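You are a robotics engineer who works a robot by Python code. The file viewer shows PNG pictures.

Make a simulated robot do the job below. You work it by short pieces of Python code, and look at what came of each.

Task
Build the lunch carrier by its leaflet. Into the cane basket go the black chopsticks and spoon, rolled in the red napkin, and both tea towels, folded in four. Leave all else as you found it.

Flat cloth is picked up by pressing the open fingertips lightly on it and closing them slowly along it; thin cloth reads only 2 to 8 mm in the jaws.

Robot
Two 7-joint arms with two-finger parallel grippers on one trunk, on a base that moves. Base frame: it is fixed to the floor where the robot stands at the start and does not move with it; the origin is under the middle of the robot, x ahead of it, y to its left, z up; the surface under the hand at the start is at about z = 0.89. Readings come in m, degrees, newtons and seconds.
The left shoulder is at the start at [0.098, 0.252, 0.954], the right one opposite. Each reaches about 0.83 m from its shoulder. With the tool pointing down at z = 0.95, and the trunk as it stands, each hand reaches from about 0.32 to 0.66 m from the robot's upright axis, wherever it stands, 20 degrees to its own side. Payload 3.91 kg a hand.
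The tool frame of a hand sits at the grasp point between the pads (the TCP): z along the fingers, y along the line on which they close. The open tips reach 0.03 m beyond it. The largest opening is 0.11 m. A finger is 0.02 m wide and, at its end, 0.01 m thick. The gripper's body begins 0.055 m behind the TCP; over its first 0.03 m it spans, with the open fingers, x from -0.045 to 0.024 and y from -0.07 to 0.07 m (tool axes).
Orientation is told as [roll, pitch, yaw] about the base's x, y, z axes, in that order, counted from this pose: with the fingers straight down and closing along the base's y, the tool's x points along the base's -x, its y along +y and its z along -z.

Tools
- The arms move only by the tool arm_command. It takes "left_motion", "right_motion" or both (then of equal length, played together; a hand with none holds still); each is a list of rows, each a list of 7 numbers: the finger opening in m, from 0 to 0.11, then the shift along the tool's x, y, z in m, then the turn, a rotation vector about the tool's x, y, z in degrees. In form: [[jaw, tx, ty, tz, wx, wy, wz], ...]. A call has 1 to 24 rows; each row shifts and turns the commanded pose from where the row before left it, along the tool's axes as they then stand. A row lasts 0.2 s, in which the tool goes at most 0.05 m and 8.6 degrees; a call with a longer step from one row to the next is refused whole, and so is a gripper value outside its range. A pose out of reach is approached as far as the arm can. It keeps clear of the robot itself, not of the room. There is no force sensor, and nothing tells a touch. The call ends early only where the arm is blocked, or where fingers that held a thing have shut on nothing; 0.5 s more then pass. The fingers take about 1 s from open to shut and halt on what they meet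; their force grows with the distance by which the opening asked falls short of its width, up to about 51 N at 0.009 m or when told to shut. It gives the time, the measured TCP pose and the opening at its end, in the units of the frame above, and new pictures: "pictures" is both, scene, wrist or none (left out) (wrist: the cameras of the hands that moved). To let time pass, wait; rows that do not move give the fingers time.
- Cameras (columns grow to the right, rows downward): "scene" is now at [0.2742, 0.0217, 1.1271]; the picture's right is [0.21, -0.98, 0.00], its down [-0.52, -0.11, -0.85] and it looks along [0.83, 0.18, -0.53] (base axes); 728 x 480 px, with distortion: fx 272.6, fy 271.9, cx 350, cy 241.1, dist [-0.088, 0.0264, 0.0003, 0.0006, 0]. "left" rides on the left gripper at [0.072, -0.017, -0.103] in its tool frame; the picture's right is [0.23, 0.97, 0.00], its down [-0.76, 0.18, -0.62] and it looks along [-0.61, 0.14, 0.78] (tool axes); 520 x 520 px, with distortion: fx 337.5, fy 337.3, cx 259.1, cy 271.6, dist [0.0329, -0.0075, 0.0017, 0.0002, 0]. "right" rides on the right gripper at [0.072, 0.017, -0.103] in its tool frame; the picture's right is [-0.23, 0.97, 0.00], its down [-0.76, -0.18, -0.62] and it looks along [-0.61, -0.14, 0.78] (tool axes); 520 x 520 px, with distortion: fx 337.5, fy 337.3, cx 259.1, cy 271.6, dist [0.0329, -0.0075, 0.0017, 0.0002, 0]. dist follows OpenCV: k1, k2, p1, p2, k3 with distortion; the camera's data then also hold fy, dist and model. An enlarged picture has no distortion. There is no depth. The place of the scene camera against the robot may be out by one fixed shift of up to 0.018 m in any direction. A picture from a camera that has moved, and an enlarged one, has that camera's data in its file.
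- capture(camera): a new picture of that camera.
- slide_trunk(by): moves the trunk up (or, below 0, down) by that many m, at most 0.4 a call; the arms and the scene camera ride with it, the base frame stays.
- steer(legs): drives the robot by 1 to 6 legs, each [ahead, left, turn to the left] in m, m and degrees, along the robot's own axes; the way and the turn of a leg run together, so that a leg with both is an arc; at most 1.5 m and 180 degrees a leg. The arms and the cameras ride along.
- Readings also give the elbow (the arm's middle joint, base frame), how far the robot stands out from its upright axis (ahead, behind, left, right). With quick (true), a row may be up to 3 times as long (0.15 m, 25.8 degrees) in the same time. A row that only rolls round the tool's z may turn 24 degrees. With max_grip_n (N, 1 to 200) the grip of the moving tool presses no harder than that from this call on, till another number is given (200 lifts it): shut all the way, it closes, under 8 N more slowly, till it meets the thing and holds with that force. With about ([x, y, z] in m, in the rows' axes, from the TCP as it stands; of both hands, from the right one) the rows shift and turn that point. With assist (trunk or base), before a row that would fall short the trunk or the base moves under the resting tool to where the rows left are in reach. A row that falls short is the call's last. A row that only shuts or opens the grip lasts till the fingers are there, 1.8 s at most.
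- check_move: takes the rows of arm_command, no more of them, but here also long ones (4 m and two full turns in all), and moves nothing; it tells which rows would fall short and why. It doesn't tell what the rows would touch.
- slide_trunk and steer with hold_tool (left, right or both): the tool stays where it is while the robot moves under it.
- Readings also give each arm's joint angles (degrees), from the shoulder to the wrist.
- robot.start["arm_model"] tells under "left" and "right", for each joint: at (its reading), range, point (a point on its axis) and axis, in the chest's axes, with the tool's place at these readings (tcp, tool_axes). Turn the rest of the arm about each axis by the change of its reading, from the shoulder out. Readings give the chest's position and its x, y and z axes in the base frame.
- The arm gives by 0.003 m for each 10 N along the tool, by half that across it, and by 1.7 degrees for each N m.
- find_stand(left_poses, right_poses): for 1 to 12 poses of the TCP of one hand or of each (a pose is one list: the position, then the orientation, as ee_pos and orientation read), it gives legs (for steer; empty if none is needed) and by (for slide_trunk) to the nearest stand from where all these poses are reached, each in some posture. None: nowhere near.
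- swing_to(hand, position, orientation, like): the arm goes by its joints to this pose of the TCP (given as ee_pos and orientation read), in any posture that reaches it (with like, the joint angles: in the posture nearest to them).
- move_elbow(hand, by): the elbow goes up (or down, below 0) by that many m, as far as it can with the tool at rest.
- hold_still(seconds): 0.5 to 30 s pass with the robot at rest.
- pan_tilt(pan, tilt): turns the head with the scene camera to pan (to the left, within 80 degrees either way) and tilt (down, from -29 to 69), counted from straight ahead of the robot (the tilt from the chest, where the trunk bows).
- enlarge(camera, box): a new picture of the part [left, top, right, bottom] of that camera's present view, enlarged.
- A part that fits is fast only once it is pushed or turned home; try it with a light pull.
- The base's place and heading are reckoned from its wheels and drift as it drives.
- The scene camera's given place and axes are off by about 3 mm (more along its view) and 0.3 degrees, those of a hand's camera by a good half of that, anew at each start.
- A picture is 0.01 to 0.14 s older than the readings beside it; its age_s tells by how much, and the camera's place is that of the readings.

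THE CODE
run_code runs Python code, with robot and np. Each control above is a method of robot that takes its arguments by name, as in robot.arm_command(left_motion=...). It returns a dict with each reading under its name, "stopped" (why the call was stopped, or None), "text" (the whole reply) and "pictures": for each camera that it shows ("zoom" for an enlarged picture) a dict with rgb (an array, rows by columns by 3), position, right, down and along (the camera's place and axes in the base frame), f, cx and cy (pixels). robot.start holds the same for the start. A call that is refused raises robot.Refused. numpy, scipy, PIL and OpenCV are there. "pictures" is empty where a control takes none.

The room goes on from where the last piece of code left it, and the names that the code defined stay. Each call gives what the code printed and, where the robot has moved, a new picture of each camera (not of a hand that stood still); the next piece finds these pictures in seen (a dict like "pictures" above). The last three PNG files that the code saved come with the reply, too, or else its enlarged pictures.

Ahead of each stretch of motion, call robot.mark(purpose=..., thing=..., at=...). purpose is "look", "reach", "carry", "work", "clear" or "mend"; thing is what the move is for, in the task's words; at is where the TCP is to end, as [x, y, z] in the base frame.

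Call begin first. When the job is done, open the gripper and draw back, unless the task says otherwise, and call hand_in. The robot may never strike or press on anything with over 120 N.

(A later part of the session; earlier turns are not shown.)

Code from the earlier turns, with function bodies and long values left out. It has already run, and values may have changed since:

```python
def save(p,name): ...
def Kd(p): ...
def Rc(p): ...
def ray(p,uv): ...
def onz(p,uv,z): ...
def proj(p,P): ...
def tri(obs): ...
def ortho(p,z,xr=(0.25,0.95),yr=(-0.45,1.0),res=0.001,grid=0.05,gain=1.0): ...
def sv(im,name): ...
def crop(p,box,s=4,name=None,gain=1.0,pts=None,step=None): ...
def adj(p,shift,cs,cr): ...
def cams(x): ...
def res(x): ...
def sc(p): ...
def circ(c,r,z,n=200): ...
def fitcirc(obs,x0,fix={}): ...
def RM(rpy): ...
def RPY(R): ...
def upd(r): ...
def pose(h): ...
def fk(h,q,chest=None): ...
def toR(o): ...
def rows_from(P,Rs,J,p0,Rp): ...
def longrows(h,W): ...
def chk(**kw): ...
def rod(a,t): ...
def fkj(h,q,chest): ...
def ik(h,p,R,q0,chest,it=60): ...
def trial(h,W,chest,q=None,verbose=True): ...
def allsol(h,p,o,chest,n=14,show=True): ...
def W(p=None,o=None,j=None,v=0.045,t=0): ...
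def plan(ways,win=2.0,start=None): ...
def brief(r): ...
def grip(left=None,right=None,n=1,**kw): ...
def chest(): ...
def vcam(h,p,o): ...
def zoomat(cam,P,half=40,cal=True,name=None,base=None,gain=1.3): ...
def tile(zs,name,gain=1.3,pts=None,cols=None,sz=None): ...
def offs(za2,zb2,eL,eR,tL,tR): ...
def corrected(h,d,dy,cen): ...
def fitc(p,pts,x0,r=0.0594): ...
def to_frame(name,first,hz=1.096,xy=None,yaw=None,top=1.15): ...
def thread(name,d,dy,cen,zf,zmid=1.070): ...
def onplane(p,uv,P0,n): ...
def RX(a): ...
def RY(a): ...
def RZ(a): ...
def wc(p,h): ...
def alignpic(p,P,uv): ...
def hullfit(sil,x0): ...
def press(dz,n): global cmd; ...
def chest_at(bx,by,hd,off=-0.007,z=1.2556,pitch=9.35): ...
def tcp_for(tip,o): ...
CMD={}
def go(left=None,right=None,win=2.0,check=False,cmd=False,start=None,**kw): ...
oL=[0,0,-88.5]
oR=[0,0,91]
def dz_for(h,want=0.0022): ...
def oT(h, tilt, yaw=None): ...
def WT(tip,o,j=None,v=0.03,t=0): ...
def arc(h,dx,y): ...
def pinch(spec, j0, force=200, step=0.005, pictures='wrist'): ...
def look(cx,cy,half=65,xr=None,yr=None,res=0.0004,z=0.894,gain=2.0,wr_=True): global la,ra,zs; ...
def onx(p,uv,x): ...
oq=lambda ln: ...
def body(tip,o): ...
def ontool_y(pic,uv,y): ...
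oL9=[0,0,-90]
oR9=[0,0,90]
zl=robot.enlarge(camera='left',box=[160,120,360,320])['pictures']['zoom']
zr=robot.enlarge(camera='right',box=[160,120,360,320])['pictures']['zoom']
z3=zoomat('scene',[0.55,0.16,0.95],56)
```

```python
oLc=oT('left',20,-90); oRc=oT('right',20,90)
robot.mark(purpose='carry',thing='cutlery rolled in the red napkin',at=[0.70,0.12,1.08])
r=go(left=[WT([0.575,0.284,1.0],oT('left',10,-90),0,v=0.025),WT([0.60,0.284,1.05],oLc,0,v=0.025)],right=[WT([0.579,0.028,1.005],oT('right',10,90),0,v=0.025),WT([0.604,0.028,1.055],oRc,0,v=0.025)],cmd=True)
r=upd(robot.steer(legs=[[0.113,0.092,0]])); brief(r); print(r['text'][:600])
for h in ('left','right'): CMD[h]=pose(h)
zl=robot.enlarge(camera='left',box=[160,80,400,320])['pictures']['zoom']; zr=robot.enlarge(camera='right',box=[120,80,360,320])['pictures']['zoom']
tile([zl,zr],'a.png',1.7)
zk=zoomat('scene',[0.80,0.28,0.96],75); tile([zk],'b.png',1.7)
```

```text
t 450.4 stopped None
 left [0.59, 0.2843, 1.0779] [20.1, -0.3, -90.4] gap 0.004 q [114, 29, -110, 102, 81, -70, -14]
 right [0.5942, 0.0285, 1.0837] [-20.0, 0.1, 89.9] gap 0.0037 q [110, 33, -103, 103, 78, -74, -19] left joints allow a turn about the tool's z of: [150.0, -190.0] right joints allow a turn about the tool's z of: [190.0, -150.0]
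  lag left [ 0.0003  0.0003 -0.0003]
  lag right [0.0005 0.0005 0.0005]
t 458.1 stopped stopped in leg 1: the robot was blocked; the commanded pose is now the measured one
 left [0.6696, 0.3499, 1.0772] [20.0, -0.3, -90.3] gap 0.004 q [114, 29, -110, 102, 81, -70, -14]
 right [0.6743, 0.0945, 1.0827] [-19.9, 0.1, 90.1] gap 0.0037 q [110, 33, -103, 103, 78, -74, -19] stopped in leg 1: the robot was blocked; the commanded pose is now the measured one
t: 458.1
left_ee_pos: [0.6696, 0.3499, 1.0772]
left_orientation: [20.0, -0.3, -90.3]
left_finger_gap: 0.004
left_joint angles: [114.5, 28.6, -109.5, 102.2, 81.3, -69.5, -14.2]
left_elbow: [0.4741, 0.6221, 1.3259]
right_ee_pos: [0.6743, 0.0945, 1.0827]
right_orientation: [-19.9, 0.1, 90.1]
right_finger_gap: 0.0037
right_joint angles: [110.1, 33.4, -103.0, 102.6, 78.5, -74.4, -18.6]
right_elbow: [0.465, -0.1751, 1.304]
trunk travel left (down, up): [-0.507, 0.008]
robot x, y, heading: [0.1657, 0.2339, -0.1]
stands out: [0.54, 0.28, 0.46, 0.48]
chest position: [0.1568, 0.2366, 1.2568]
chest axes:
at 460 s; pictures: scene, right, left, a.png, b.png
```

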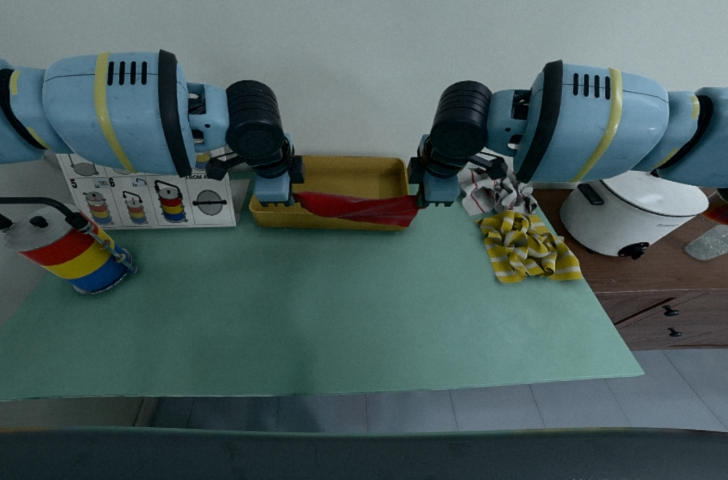

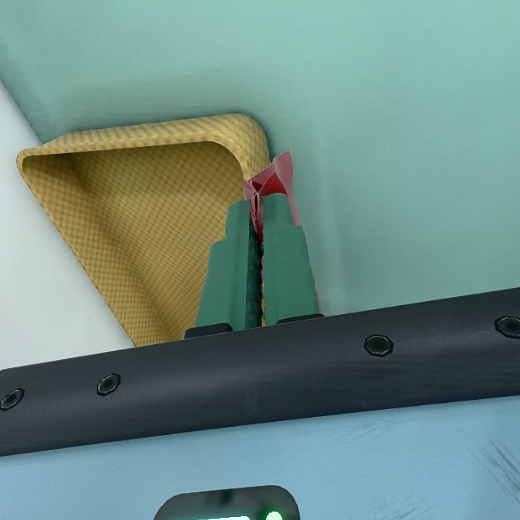

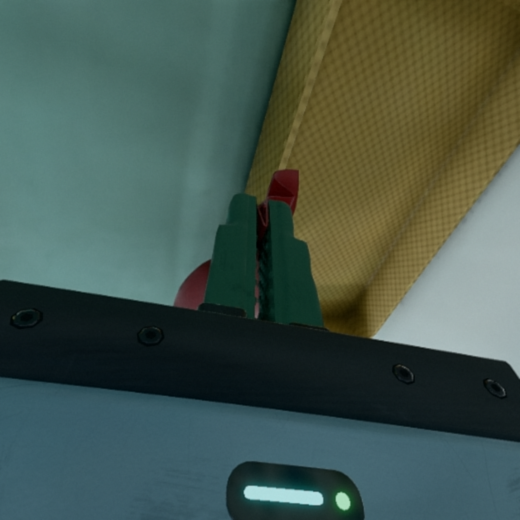

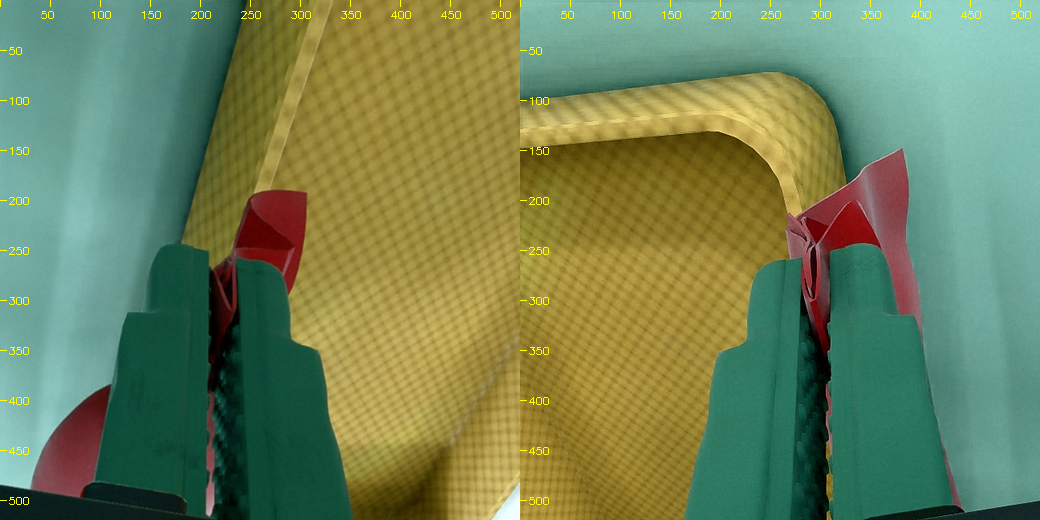

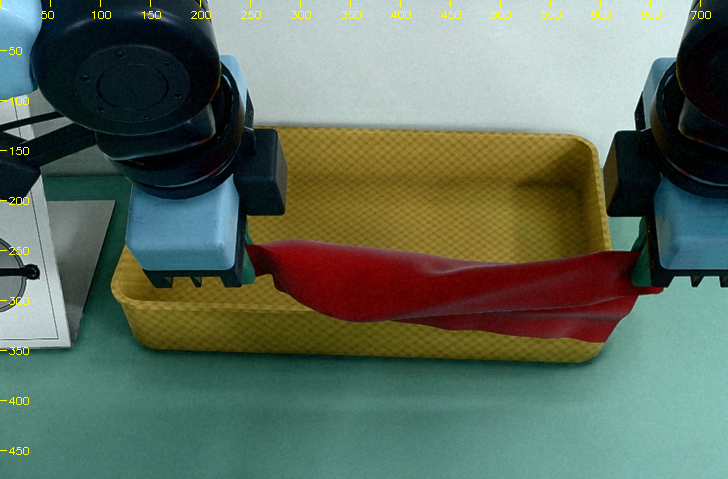

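```python
print(r['text'][600:])
s=sc(robot.capture(camera='scene')['pictures']['scene'])
sv(ortho(zk,0.953,xr=(0.70,1.0),yr=(0.04,0.52),res=0.0006,grid=0.02,gain=1.6),'o2.png')
sv(ortho(s,0.89,xr=(0.33,1.02),yr=(-0.40,1.0),res=0.0012,grid=0.05,gain=1.5),'o1.png')
for n,uv,z in (('back floor R',(520,183),0.895),('back floor L',(300,178),0.895),('rim back R',(560,136),0.953),('rim back L',(260,128),0.953),('front bottom L',(150,349),0.89),('front bottom R',(570,362),0.89)): print(n,onz(zk,uv,z).round(4))
```

```text
[[0.9877, -0.0023, -0.1564], [0.0023, 1.0, -0.0002], [0.1564, -0.0001, 0.9877]]
head pan, tilt: [0.0, 52.0]
stopped in leg 1: the robot was blocked; the commanded pose is now the measured one
back floor R [0.9657 0.1387 0.895 ]
back floor L [0.972  0.3594 0.895 ]
rim back R [0.9615 0.1067 0.953 ]
rim back L [0.9718 0.3908 0.953 ]
front bottom L [0.7484 0.4658 0.89  ]
front bottom R [0.7359 0.112  0.89  ]
at 460 s; pictures: o2.png, o1.png
```

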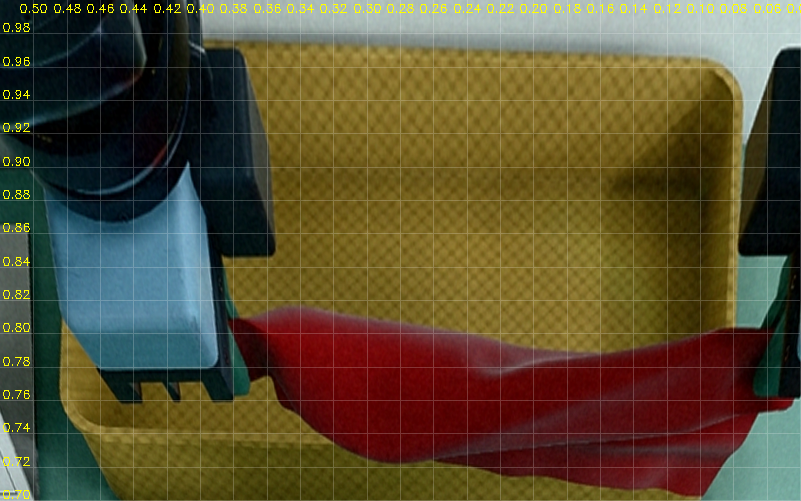

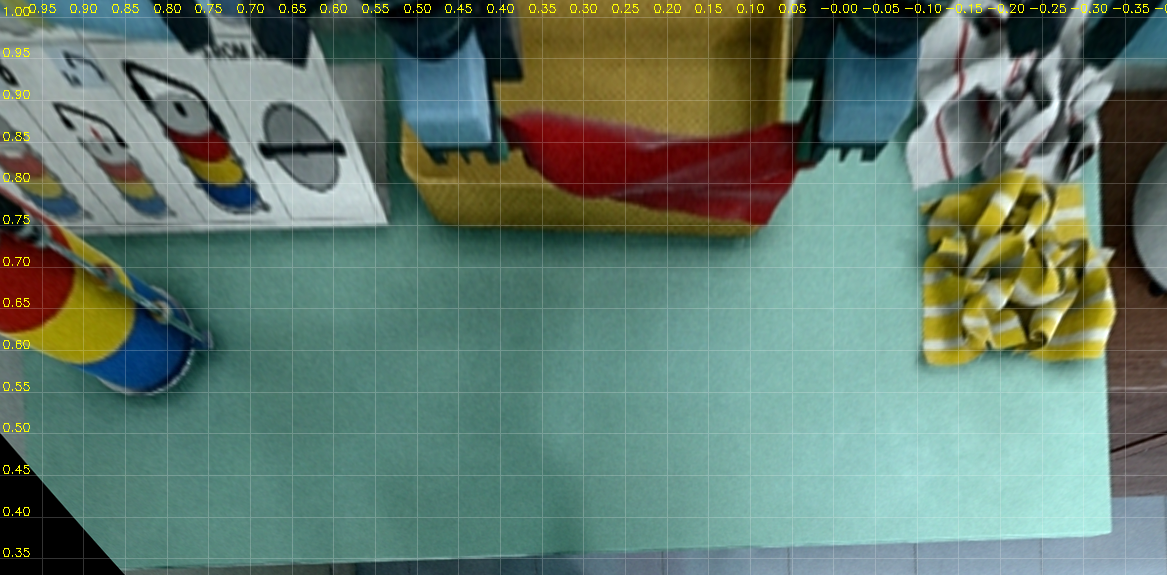

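```python
PP=[(0.76,1.055,26,0.035,0.385),(0.825,1.02,32,0.03,0.406),(0.85,0.975,36,0.022,0.408),(0.885,0.945,38,0.018,0.408),(0.925,0.934,40,0.016,0.408),(0.942,0.918,40,0.01,0.408)]
L=[WT([x+0.003,y,z],oT('left',t,-91),0,v=v) for x,z,t,v,y in PP]
R_=[WT([x,y-0.2555,z+0.004],oT('right',t,89),0,v=v) for x,z,t,v,y in PP]
trial('left',[(w['p'],w['o']) for w in L],chest()); trial('right',[(w['p'],w['o']) for w in R_],chest())
go(left=L,right=R_,check=True)
```

```text
[0.7498 0.385  1.082 ]  err 0.000 marg 45 j6 [ 106.   30. -101.   89.   73.  -70.  -28.] elbow [0.48 0.63 1.29]
   [0.8121 0.406  1.0454]  err 0.000 marg 50 j2 [ 97.  27. -96.  76.  64. -63. -35.] elbow [0.49 0.61 1.24]
   [0.8354 0.408  0.9993]  err 0.000 marg 48 j2 [ 90.  25. -92.  69.  55. -58. -36.] elbow [0.49 0.6  1.2 ]
   [0.8695 0.408  0.9686]  err 0.000 marg 41 j2 [ 85.  18. -88.  54.  52. -52. -42.] elbow [0.49 0.56 1.17]
   [0.9087 0.408  0.957 ]  err 0.000 marg 29 j4 [ 83.   7. -83.  31.  56. -44. -56.] elbow [0.5  0.5  1.17]
   [0.9257 0.408  0.941 ]  err 0.015 marg 5 j4 [ 83.  -4. -89.   7.  74. -36. -73.] elbow [0.5  0.47 1.16]
   [0.7468 0.1295 1.086 ]  err 0.000 marg 42 j6 [105.  24. -98.  86.  72. -73. -23.] elbow [ 0.49 -0.12  1.28]
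   [0.8091 0.1505 1.0494]  err 0.000 marg 39 j2 [ 97.  16. -95.  70.  63. -67. -28.] elbow [ 0.5  -0.08  1.24]
   [0.8324 0.1525 1.0033]  err 0.000 marg 36 j2 [ 90.  13. -92.  63.  53. -61. -29.] elbow [ 0.5  -0.06  1.2 ]
   [0.8665 0.1525 0.9726]  err 0.000 marg 29 j2 [ 85.   6. -88.  46.  50. -54. -36.] elbow [ 0.5  -0.02  1.18]
   [0.9057 0.1525 0.961 ]  err 0.006 marg 14 j4 [ 85.  -8. -89.  16.  60. -42. -53.] elbow [0.49 0.08 1.18]
   [0.9227 0.1525 0.945 ]  err 0.031 marg 14 j4 [ 84.  -7. -98.  16.  68. -39. -52.] elbow [0.48 0.09 1.16]
17 rows; left hand would fall short: row 16 (row 16: the arm is stretched; short by 0.009 m and 0.0 degrees; the last pose is in reach with the trunk moved by -0.1 m; with assist the robot looks for a place from which the rows are in reach)
right hand would fall short: row 14, 15, 16 (row 14: the arm is stretched; short by 0.008 m and 0.0 degrees; the last pose is in reach with the trunk moved by -0.15 m; with assist the robot looks for a place from which the rows are in reach)
at 460 s; pictures: scene
```

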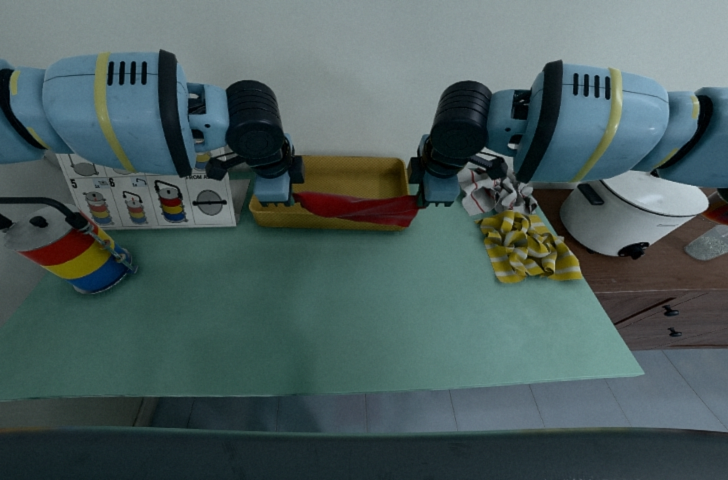

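```python
for t,ln in ((50,0),(50,10),(52,14),(55,10)):
    oa=RX(-ln*0.5)@oT('left',t,-91); ob=RX(ln)@oT('right',t,89)
    print(t,ln); trial('left',[(tcp_for([0.942,0.408,0.918],oa),oa)],chest(),q=np.array([85,18,-88,54,52,-52,-42.])); trial('right',[(tcp_for([0.938,0.1525,0.922],ob),ob)],chest(),q=np.array([85,6,-88,46,50,-54,-36.]))
for bx,by in ((0.20,0.20),(0.21,0.20),(0.21,0.22)):
    ob=oT('right',45,89); oa=oT('left',45,-91); print(bx,by)
    trial('left',[(tcp_for([0.942,0.408,0.918],oa),oa)],chest_at(bx,by,0),q=np.array([85,18,-88,54,52,-52,-42.]));trial('right',[(tcp_for([0.938,0.1525,0.922],ob),ob)],chest_at(bx,by,0),q=np.array([85,6,-88,46,50,-54,-36.]))
```

```text
50 0
   [0.919  0.408  0.9373]  err 0.000 marg 29 j4 [ 80.   8. -85.  31.  42. -33. -43.] elbow [0.49 0.5  1.15]
   [0.915  0.1525 0.9413]  err 0.003 marg 9 j4 [ 81. -10. -84.  11.  44. -30. -45.] elbow [0.48 0.07 1.16]
50 10
   [0.919  0.4097 0.9372]  err 0.000 marg 31 j4 [ 79.   9. -83.  33.  46. -31. -44.] elbow [0.49 0.51 1.14]
   [0.915  0.1492 0.941 ]  err 0.000 marg 19 j4 [ 80.  -3. -82.  21.  47. -28. -41.] elbow [0.49 0.03 1.15]
52 14
   [0.9184 0.4103 0.9363]  err 0.000 marg 33 j4 [ 78.  11. -83.  35.  42. -29. -40.] elbow [0.49 0.52 1.14]
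   [0.9144 0.148  0.9399]  err 0.000 marg 23 j2 [ 78.   0. -83.  27.  43. -26. -33.] elbow [0.49 0.01 1.14]
55 10
   [0.9174 0.4095 0.9351]  err 0.000 marg 35 j2 [ 77.  12. -84.  38.  32. -28. -31.] elbow [0.49 0.53 1.13]
   [0.9134 0.1495 0.9389]  err 0.000 marg 23 j2 [ 78.   0. -85.  29.  32. -28. -24.] elbow [0.49 0.01 1.14]
0.2 0.2
   [0.9208 0.408  0.9392]  err 0.000 marg 43 j2 [ 80.  20. -85.  52.  43. -42. -41.] elbow [0.52 0.54 1.15]
   [0.9168 0.1525 0.9432]  err 0.000 marg 20 j2 [ 81.  -3. -87.  34.  39. -45. -33.] elbow [ 0.53 -0.01  1.15]
0.21 0.2
   [0.9208 0.408  0.9392]  err 0.000 marg 46 j2 [ 80.  23. -85.  56.  41. -44. -38.] elbow [0.52 0.55 1.15]
   [0.9168 0.1525 0.9432]  err 0.000 marg 23 j2 [ 81.   0. -87.  41.  37. -48. -29.] elbow [ 0.54 -0.02  1.15]
0.21 0.22
   [0.9208 0.408  0.9392]  err 0.000 marg 43 j2 [ 80.  20. -86.  55.  40. -45. -36.] elbow [0.53 0.56 1.15]
   [0.9168 0.1525 0.9432]  err 0.000 marg 27 j2 [ 81.   4. -87.  45.  37. -49. -29.] elbow [ 0.54 -0.03  1.15]
at 460 s; pictures: none, as the robot has not moved
```

```python
import itertools
def hull_pts(h,p,R,op=0.0):
    sg=-1 if h=='left' else 1; P=[]
    for x in np.linspace(-0.045,0.024,4):
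        for y in np.linspace(-0.07,0.07,8):
            for z in (-0.055,-0.07,-0.085,-0.11): P.append([x,y,z])
    for x in np.linspace(0.062,0.108,5):
        for y in np.linspace(-0.022,0.022,4):
            for z in np.linspace(-0.14,-0.092,4): P.append([x,y+sg*0.02,z])
    for z in np.linspace(-0.26,-0.12,8):
        for a in np.linspace(0,2*np.pi,12): P.append([0.052*np.cos(a),0.052*np.sin(a),z])
    for z in np.linspace(-0.055,0.03,8):
        for x in (-0.01,0.01):
            for y in (-1,1): P.append([x,y*(op/2+(0.011 if z>0.01 else 0.018)),z])
    return p+np.array(P)@R.T
def basket_clear(P):
    # distance to the four walls (boxes up to z 0.955) and the floor
    a=np.radians(-2.0); c=np.array([0.853,0.28]); Q=(P[:,:2]-c)@np.array([[np.cos(a),-np.sin(a)],[np.sin(a),np.cos(a)]])
    d=np.abs(Q)-[0.117,0.198]; sd=np.linalg.norm(np.maximum(d,0),axis=1)+np.minimum(d.max(1),0)
    dw=np.hypot(np.maximum(np.abs(sd)-0.005,0),np.maximum(P[:,2]-0.955,0))
    return dw.min().round(3),(P[:,2].min()-0.895).round(3)
PP=[(0.76,1.055,28,0,0.035,0.385),(0.825,1.025,35,2,0.03,0.406),(0.86,0.978,41,4,0.022,0.408),(0.893,0.947,46,7,0.018,0.408),(0.925,0.936,50,10,0.016,0.408),(0.938,0.921,51,11,0.01,0.408)]
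L=[WT([x+0.003,y,z],RX(-ln*0.3)@oT('left',t,-91),0,v=v) for x,z,t,ln,v,y in PP]
R_=[WT([x,y-0.2555,z+0.004],RX(ln)@oT('right',t,89),0,v=v) for x,z,t,ln,v,y in PP]
for a,b in zip(L,R_): print(basket_clear(hull_pts('left',a['p'],toR(a['o']))),basket_clear(hull_pts('right',b['p'],toR(b['o']))))
go(left=L,right=R_,check=True);
```

```text
(np.float64(0.095), np.float64(0.155)) (np.float64(0.1), np.float64(0.159))
(np.float64(0.086), np.float64(0.124)) (np.float64(0.085), np.float64(0.127))
(np.float64(0.042), np.float64(0.076)) (np.float64(0.046), np.float64(0.079))
(np.float64(0.028), np.float64(0.044)) (np.float64(0.034), np.float64(0.047))
(np.float64(0.024), np.float64(0.032)) (np.float64(0.018), np.float64(0.035))
(np.float64(0.007), np.float64(0.017)) (np.float64(0.001), np.float64(0.02))
17 rows; every row is in reach
at 460 s; pictures: scene
```

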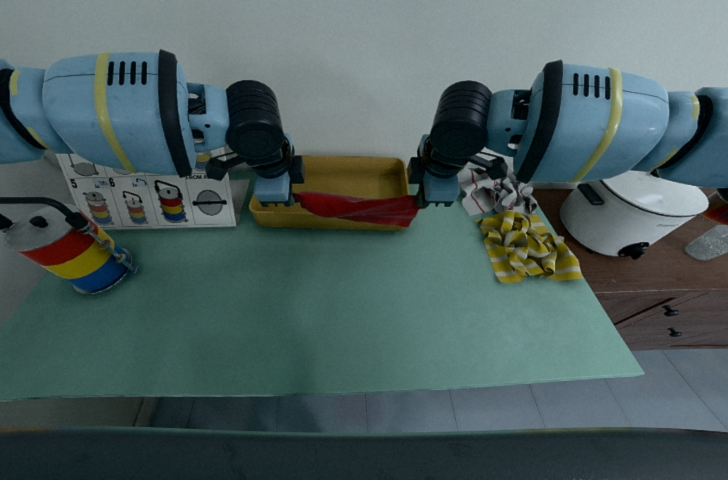

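```python
PP=[(0.76,1.055,28,0,0.035,0.385),(0.825,1.025,35,2,0.03,0.406),(0.855,0.978,41,4,0.022,0.408),(0.885,0.95,45,6,0.018,0.408),(0.915,0.94,48,7,0.014,0.408),(0.937,0.931,50,8,0.01,0.408)]
L=[WT([x+0.003,y,z],oT('left',t,-91),0,v=v) for x,z,t,ln,v,y in PP]
R_=[WT([x,y-0.2555,z+0.004],RX(ln)@oT('right',t,89),0,v=v) for x,z,t,ln,v,y in PP]
print(basket_clear(hull_pts('left',L[-1]['p'],toR(L[-1]['o']))),basket_clear(hull_pts('right',R_[-1]['p'],toR(R_[-1]['o']))))
robot.mark(purpose='carry',thing='cutlery rolled in the red napkin',at=list(map(float,R_[-1]['p'])))
r=go(left=L,right=R_)
zl=robot.enlarge(camera='left',box=[140,100,380,340])['pictures']['zoom']; zr=robot.enlarge(camera='right',box=[140,100,380,340])['pictures']['zoom']
tile([zl,zr],'a.png',1.7)
zk=zoomat('scene',[0.92,0.28,0.92],42); tile([zk],'b.png',1.9)
```

```text
(np.float64(0.022), np.float64(0.027)) (np.float64(0.015), np.float64(0.03))
t 464.2 stopped None
 left [0.9164, 0.407, 0.9502] [50.0, 0.7, -90.7] gap 0.004 q [89, 9, -113, 37, 58, -29, -30]
 right [0.9133, 0.1488, 0.9546] [-49.8, -8.6, 89.1] gap 0.0037 q [85, -1, -102, 27, 57, -29, -31] left joints allow a turn about the tool's z of: [150.0, -270.0] right joints allow a turn about the tool's z of: [220.0, -150.0]
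  lag left [-0.0006 -0.001  -0.0001]
  lag right [-0.0007 -0.001   0.0005]
at 464 s; pictures: scene, right, left, a.png, b.png
```

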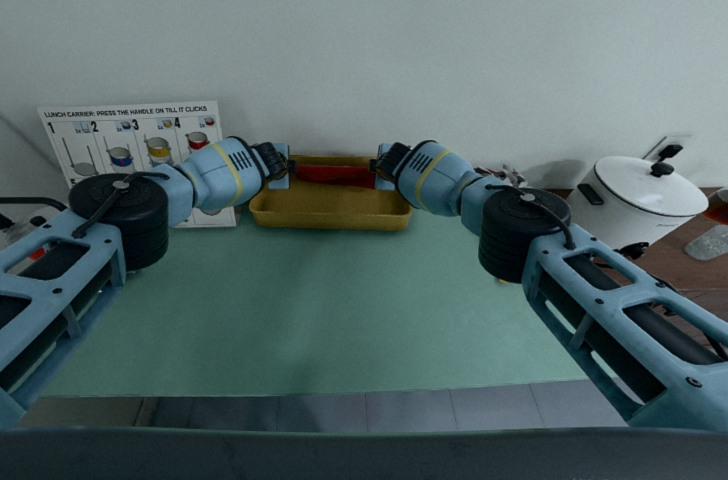

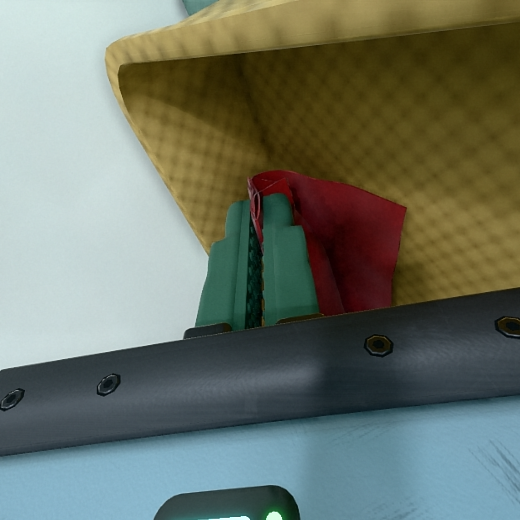

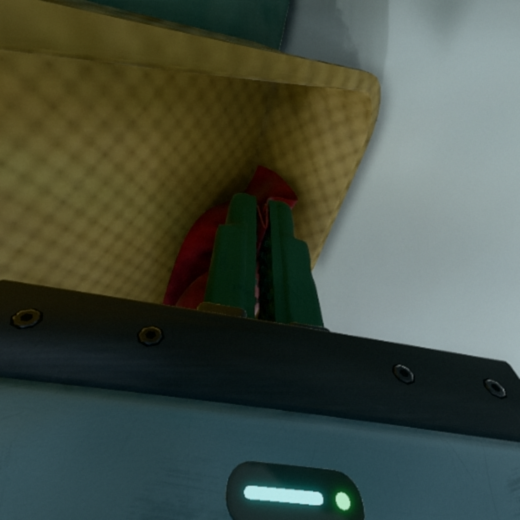

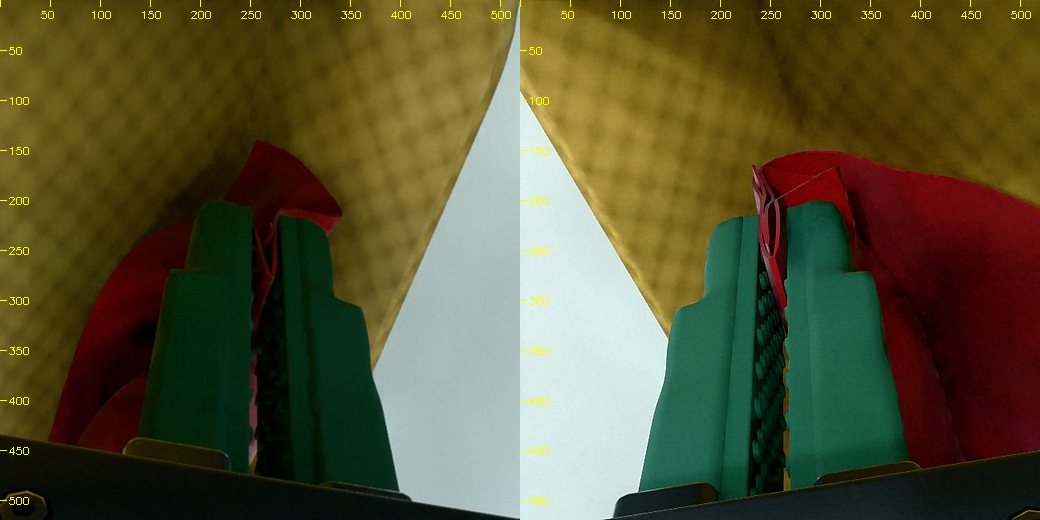

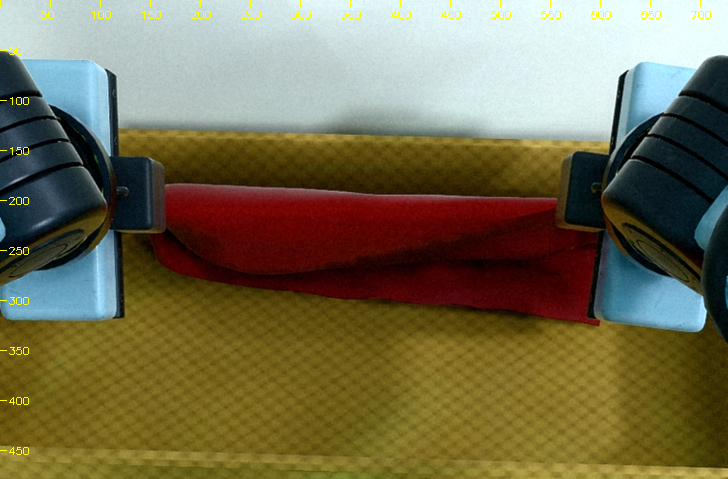

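```python
oLd=oT('left',51,-91); oRd=RX(7)@oT('right',51,89)
tl=np.array([0.934,0.408,0.921]); tr=np.array([0.928,0.1525,0.926])
print(basket_clear(hull_pts('left',tcp_for(tl,oLd),toR(oLd),0.02)),basket_clear(hull_pts('right',tcp_for(tr,oRd),toR(oRd),0.02)))
zl_=toR(oLd)[:,2]; zr_=toR(oRd)[:,2]
L=[WT(tl,oLd,0,v=0.006),WT(tl,oLd,0.02,t=0.8),WT(tl-0.03*zl_+[0,0.002,0.003],oLd,0.022,v=0.01),WT(tl-0.07*zl_+[0,0.004,0.02],oLd,0.03,v=0.025),WT([0.78,0.43,1.06],oT('left',35,-90),0.04,v=0.04)]
R_=[WT(tr,oRd,0,v=0.006),WT(tr,oRd,0.02,t=0.8),WT(tr-0.03*zr_+[0,0,0.003],oRd,0.022,v=0.01),WT(tr-0.07*zr_+[0,0,0.02],oRd,0.03,v=0.025),WT([0.78,0.09,1.06],oT('right',35,90),0.04,v=0.04)]
robot.mark(purpose='clear',thing='cutlery rolled in the red napkin',at=list(map(float,R_[-1]['p'])))
r=go(left=L,right=R_,cmd=True,max_grip_n=200)
zk=zoomat('scene',[0.92,0.28,0.91],40); tile([zk],'b.png',2.0)
zl=zoomat('left',[0.93,0.38,0.905],80); zr=zoomat('right',[0.93,0.17,0.905],80); tile([zl,zr],'a.png',1.9)
```

```text
(np.float64(0.011), np.float64(0.01)) (np.float64(0.006), np.float64(0.013))
t 467.6 stopped None
 left [0.7626, 0.4297, 1.0842] [35.0, 0.2, -90.1] gap 0.0398 q [114, 35, -113, 94, 68, -58, -21]
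 right [0.7624, 0.0887, 1.085] [-35.0, 0.1, 90.2] gap 0.0404 q [110, 30, -107, 92, 65, -63, -19] left joints allow a turn about the tool's z of: [160.0, -270.0] right joints allow a turn about the tool's z of: [260.0, -160.0]
  lag left [-0.0002 -0.0003 -0.0004]
  lag right [-0.0004 -0.0013  0.0004]
at 468 s; pictures: scene, right, left, b.png, a.png
```

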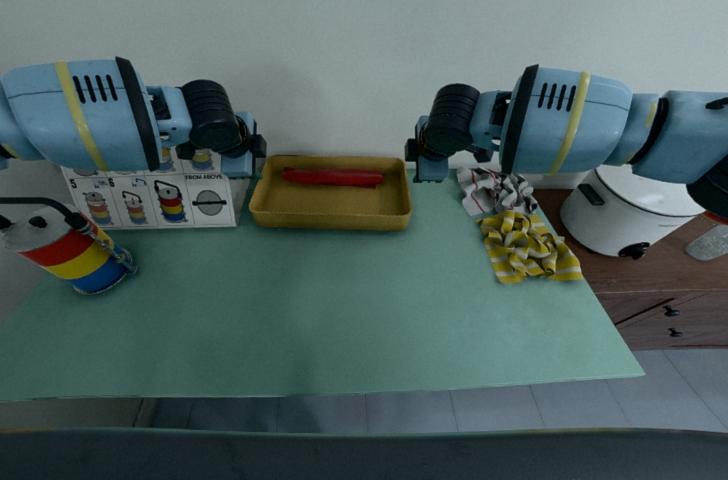

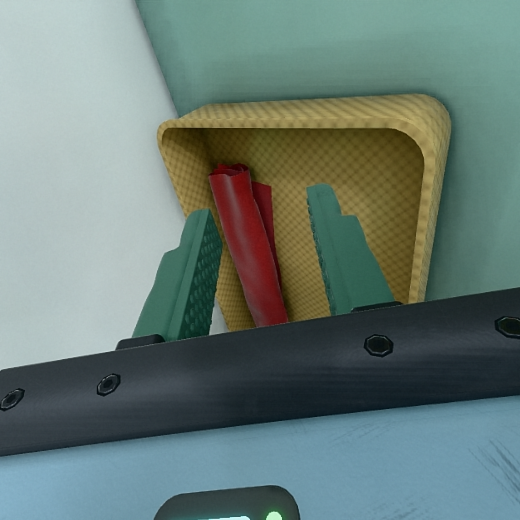

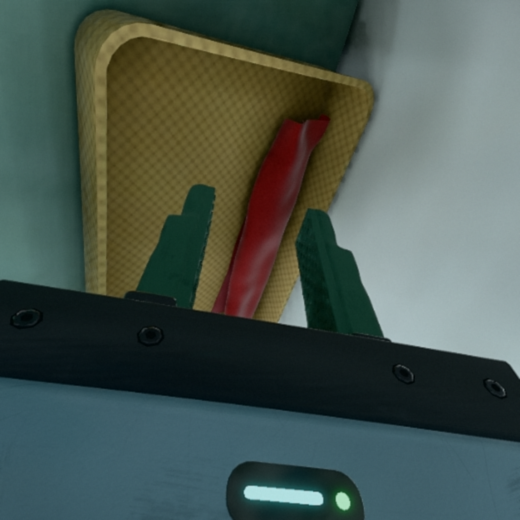

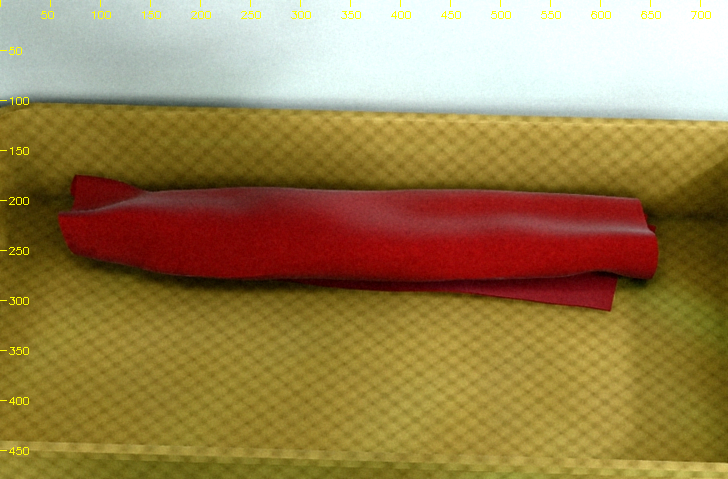

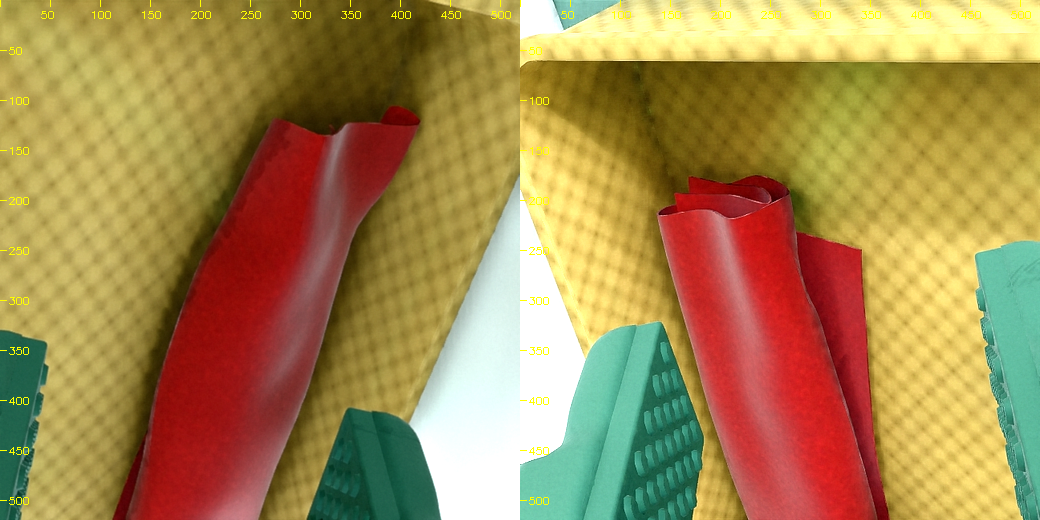

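```python
zy=zoomat('scene',[0.69,-0.21,0.9],44); tile([zy],'a.png',1.6)
zw=zoomat('scene',[0.89,-0.20,0.91],32); tile([zw],'b.png',1.6)
zt=zoomat('scene',[0.77,-0.21,0.9],70)
sv(ortho(zt,0.896,xr=(0.55,1.03),yr=(-0.38,-0.04),res=0.0005,grid=0.02,gain=1.6),'o2.png')
print(onz(zk,(610,310),0.896),onz(zk,(300,279),0.90),onz(zk,(60,215),0.91),onz(zk,(655,260),0.905))
```

```text
[0.8893 0.1593 0.896 ] [0.9068 0.3143 0.9   ] [0.9437 0.4385 0.91  ] [0.9167 0.1358 0.905 ]
at 468 s; pictures: a.png, b.png, o2.png
```

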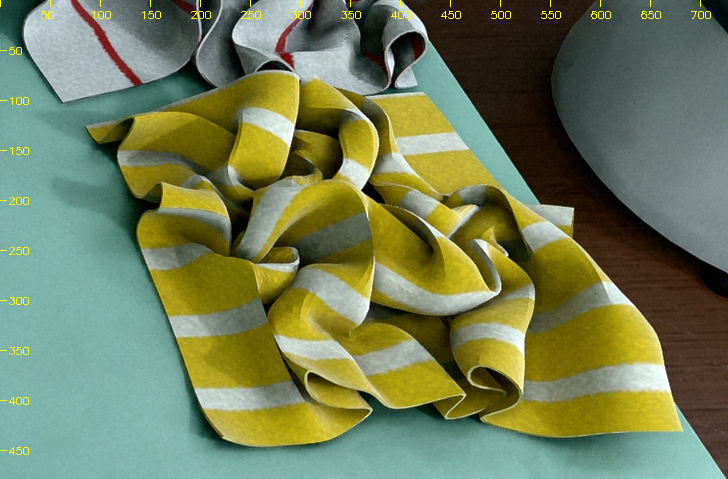

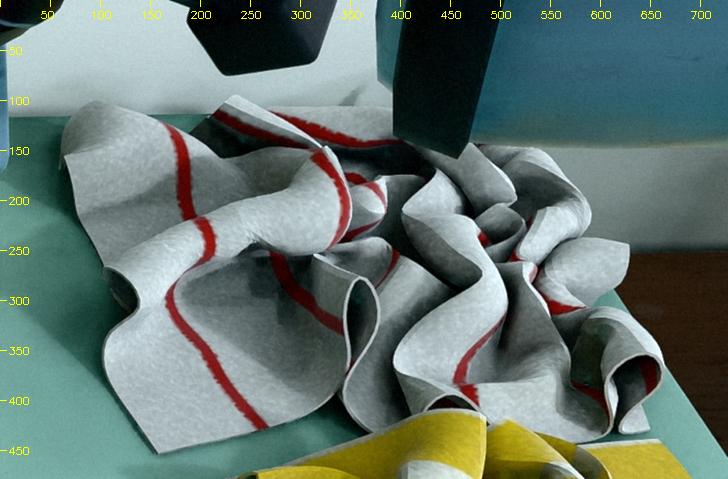

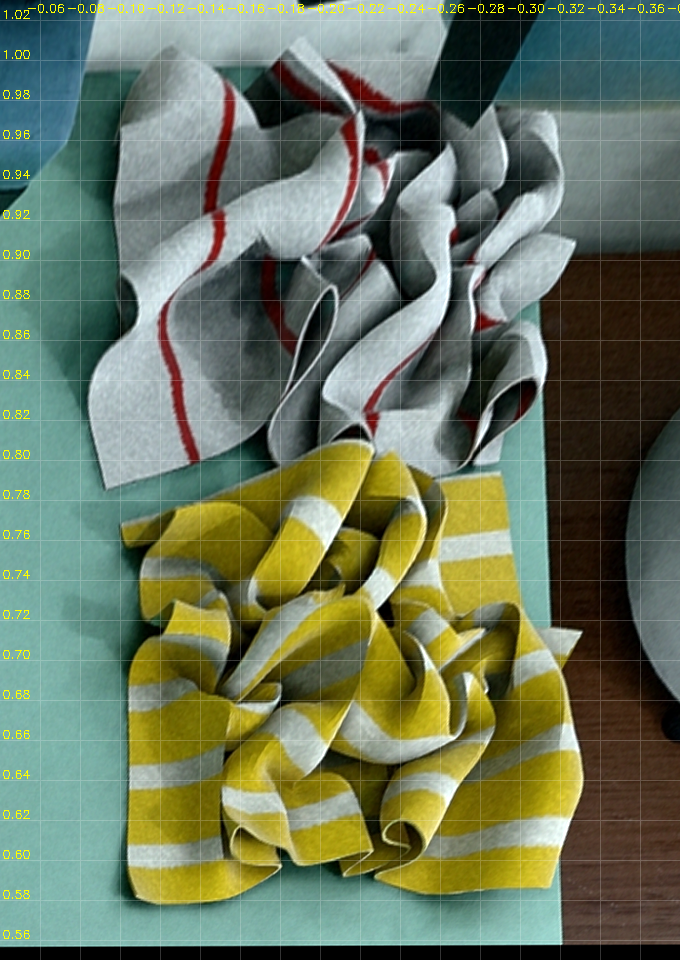

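```python
for bx,by in ((0.16,-0.05),(0.16,-0.02)):
    c=chest_at(bx,by,0); trial('left',[([0.62,-0.125,0.92],oL),([0.50,0.27,1.33],oL),([0.66,0.27,1.1],oL)],c); trial('right',[([0.63,-0.295,0.925],oR),([0.50,-0.10,1.33],oR)],c)
robot.mark(purpose='reach',thing='yellow tea towel',at=[0.63,-0.295,0.925])
r=upd(robot.steer(legs=[[-0.006,-0.27,0]])); brief(r); print(r['robot x, y, heading'] if 'robot x, y, heading' in r else '')
for h in ('left','right'): CMD[h]=pose(h)
ra0=wc(robot.capture(camera='right')['pictures']['right'],'right'); la0=wc(robot.capture(camera='left')['pictures']['left'],'left')
zy=zoomat('scene',[0.66,-0.21,0.9],52); tile([zy],'a.png',1.6)
sv(ortho(zy,0.896,xr=(0.55,0.83),yr=(-0.36,-0.06),res=0.0004,grid=0.02,gain=1.6),'o2.png')
```

```text
[0.62, -0.125, 0.92] [0, 0, -88.5] err 0.000 marg 19 j2 [  88.   -4. -100.   65.   83.  -77.  -17.] elbow [0.49 0.15 1.18]
   [0.5, 0.27, 1.33] [0, 0, -88.5] err 0.000 marg 5 j6 [ 150.   59. -104.  107.  124. -110.  -38.] elbow [0.3  0.47 1.4 ]
   [0.66, 0.27, 1.1] [0, 0, -88.5] err 0.000 marg 29 j6 [ 115.   50. -107.   91.  100.  -86.  -50.] elbow [0.4  0.44 1.31]
   [0.63, -0.295, 0.925] [0, 0, 91] err 0.000 marg 43 j6 [  92.   43. -104.   95.   83.  -72.  -38.] elbow [ 0.43 -0.51  1.21]
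   [0.5, -0.1, 1.33] [0, 0, 91] err 0.000 marg 17 j6 [140.  21. -91.  97. 129. -98. -12.] elbow [ 0.42 -0.39  1.46]
   [0.62, -0.125, 0.92] [0, 0, -88.5] err 0.000 marg 13 j2 [ 87. -10. -99.  58.  83. -78. -19.] elbow [0.49 0.14 1.18]
   [0.5, 0.27, 1.33] [0, 0, -88.5] err 0.000 marg 7 j6 [ 148.   56. -102.  108.  125. -108.  -33.] elbow [0.32 0.49 1.41]
   [0.66, 0.27, 1.1] [0, 0, -88.5] err 0.000 marg 30 j6 [ 115.   47. -106.   91.  100.  -85.  -46.] elbow [0.41 0.46 1.31]
   [0.63, -0.295, 0.925] [0, 0, 91] err 0.000 marg 41 j2 [  92.   47. -104.   95.   83.  -72.  -42.] elbow [ 0.42 -0.5   1.21]
   [0.5, -0.1, 1.33] [0, 0, 91] err 0.000 marg 17 j6 [140.  26. -92. 100. 129. -98. -14.] elbow [ 0.41 -0.39  1.46]
t 470.9 stopped None
 left [0.7551, 0.1652, 1.0843] [35.0, 0.2, -89.7] gap 0.0398 q [114, 35, -113, 94, 68, -58, -21]
 right [0.7573, -0.1752, 1.0851] [-35.0, 0.0, 90.6] gap 0.0404 q [109, 30, -107, 92, 65, -63, -19]
[0.1605, -0.0309, 0.4]
at 471 s; pictures: scene, right, left, a.png, o2.png
```

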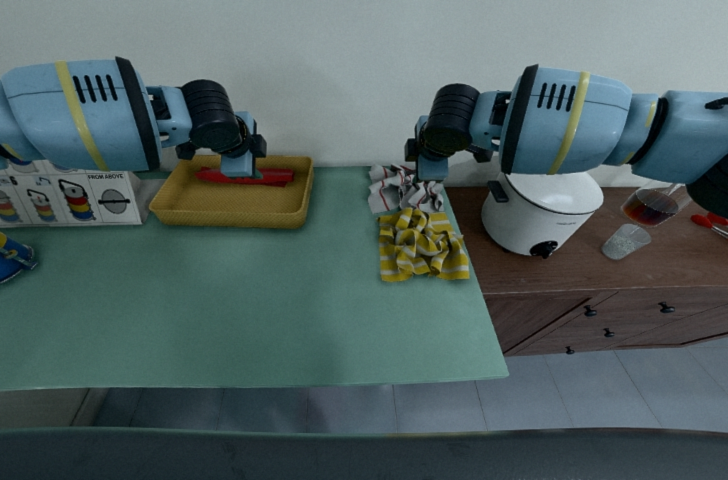

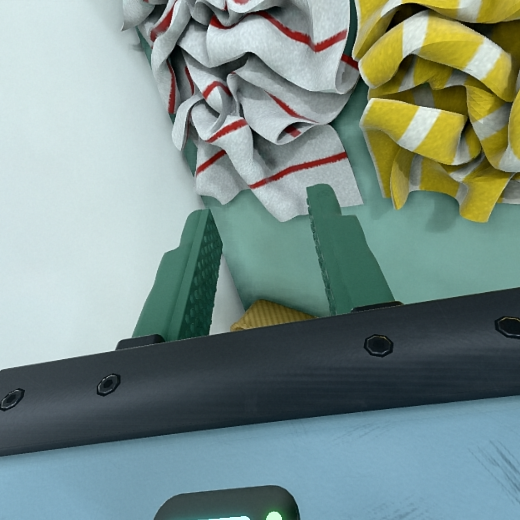

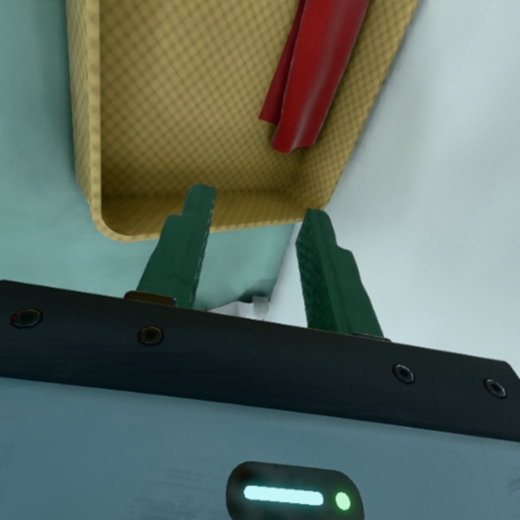

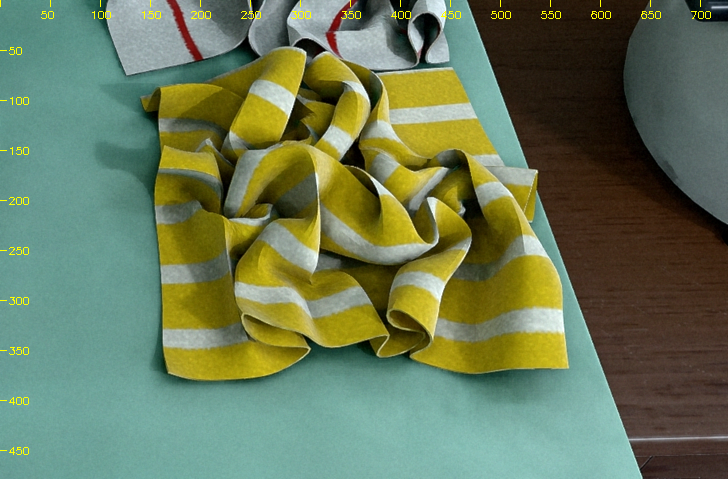

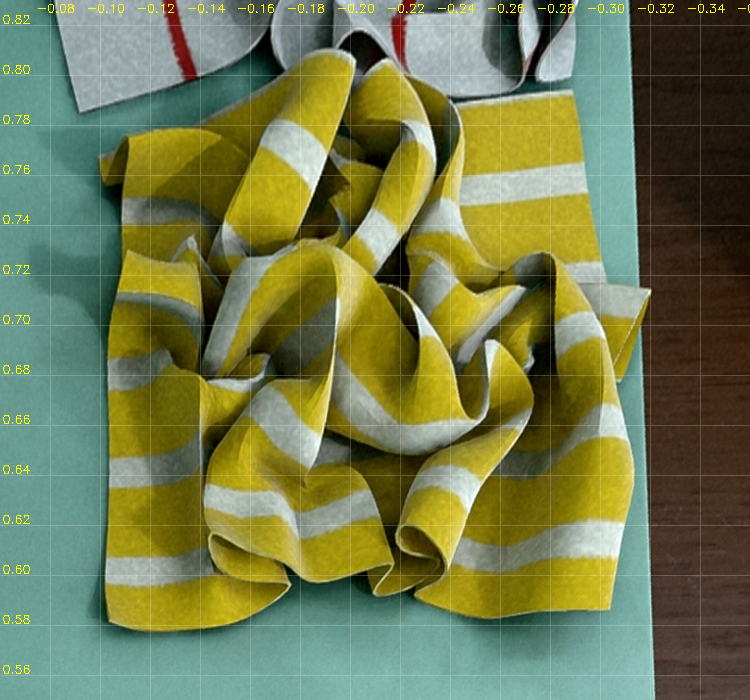

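```python
oL9=[0,0,-90]; oR9=[0,0,90]
L=[W([0.68,0.03,1.05],oT('left',15,-90),0.05,v=0.045),W([0.618,-0.115,0.99],oL9,0.05,v=0.04),W([0.615,-0.121,0.96],oL9,0.05,v=0.02)]
R_=[W([0.68,-0.25,1.05],oT('right',15,90),0.05,v=0.045),W([0.63,-0.286,0.995],oR9,0.05,v=0.04),W([0.627,-0.286,0.965],oR9,0.05,v=0.02)]
r=go(left=L,right=R_)
la=wc(robot.capture(camera='left')['pictures']['left'],'left'); ra=wc(robot.capture(camera='right')['pictures']['right'],'right')
sv(np.hstack([ortho(la,0.893,xr=(0.55,0.70),yr=(-0.19,-0.08),res=0.0003,grid=0.02,gain=1.5),ortho(ra,0.897,xr=(0.55,0.70),yr=(-0.33,-0.22),res=0.0003,grid=0.02,gain=1.3)]),'o2.png')
```

```text
t 473.8 stopped None
 left [0.6148, -0.1205, 0.96] [0.0, -0.2, -89.9] gap 0.0496 q [97, -7, -107, 66, 95, -74, -18]
 right [0.6268, -0.2858, 0.9647] [-0.3, 0.2, 90.0] gap 0.0504 q [102, 45, -110, 98, 89, -71, -37] left joints allow a turn about the tool's z of: [150.0, -190.0] right joints allow a turn about the tool's z of: [210.0, -130.0]
  lag left [-0.0002  0.0005 -0.    ]
  lag right [-0.0002  0.0002 -0.0003]
at 474 s; pictures: scene, right, left, o2.png
```

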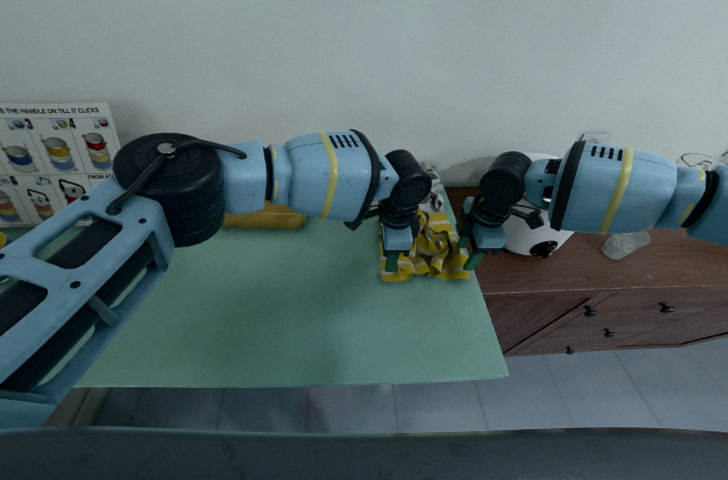

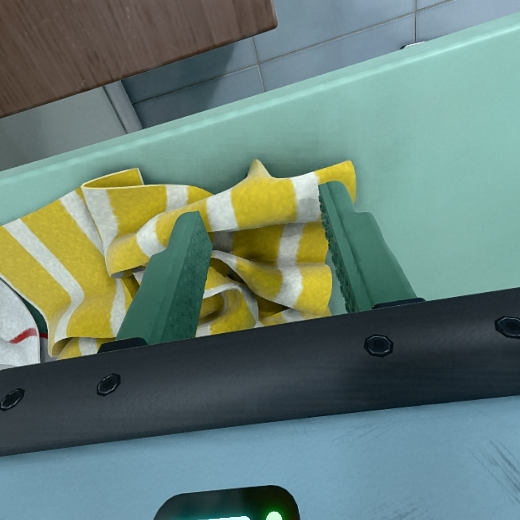

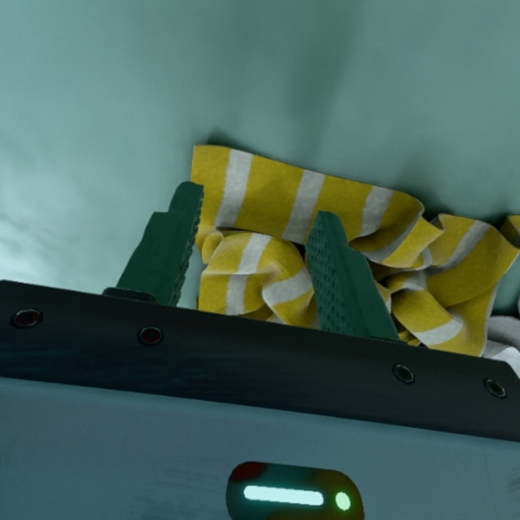

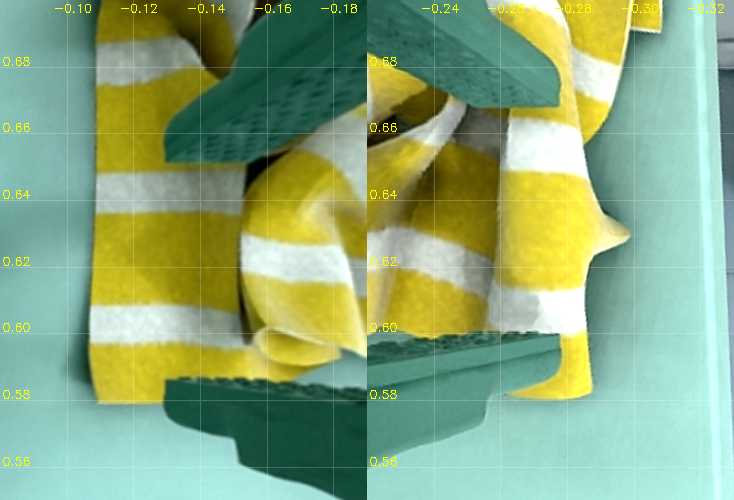

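```python
zr=robot.enlarge(camera='right',box=[230,120,380,270])['pictures']['zoom']; zl=robot.enlarge(camera='left',box=[170,120,320,270])['pictures']['zoom']
tile([zl,zr],'a.png',1.4)
tile([zy],'b.png',1.0)
crop(zy,(400,180,600,400),4,'b.png',1.6)
```

```text
at 474 s; pictures: a.png, b.png
```

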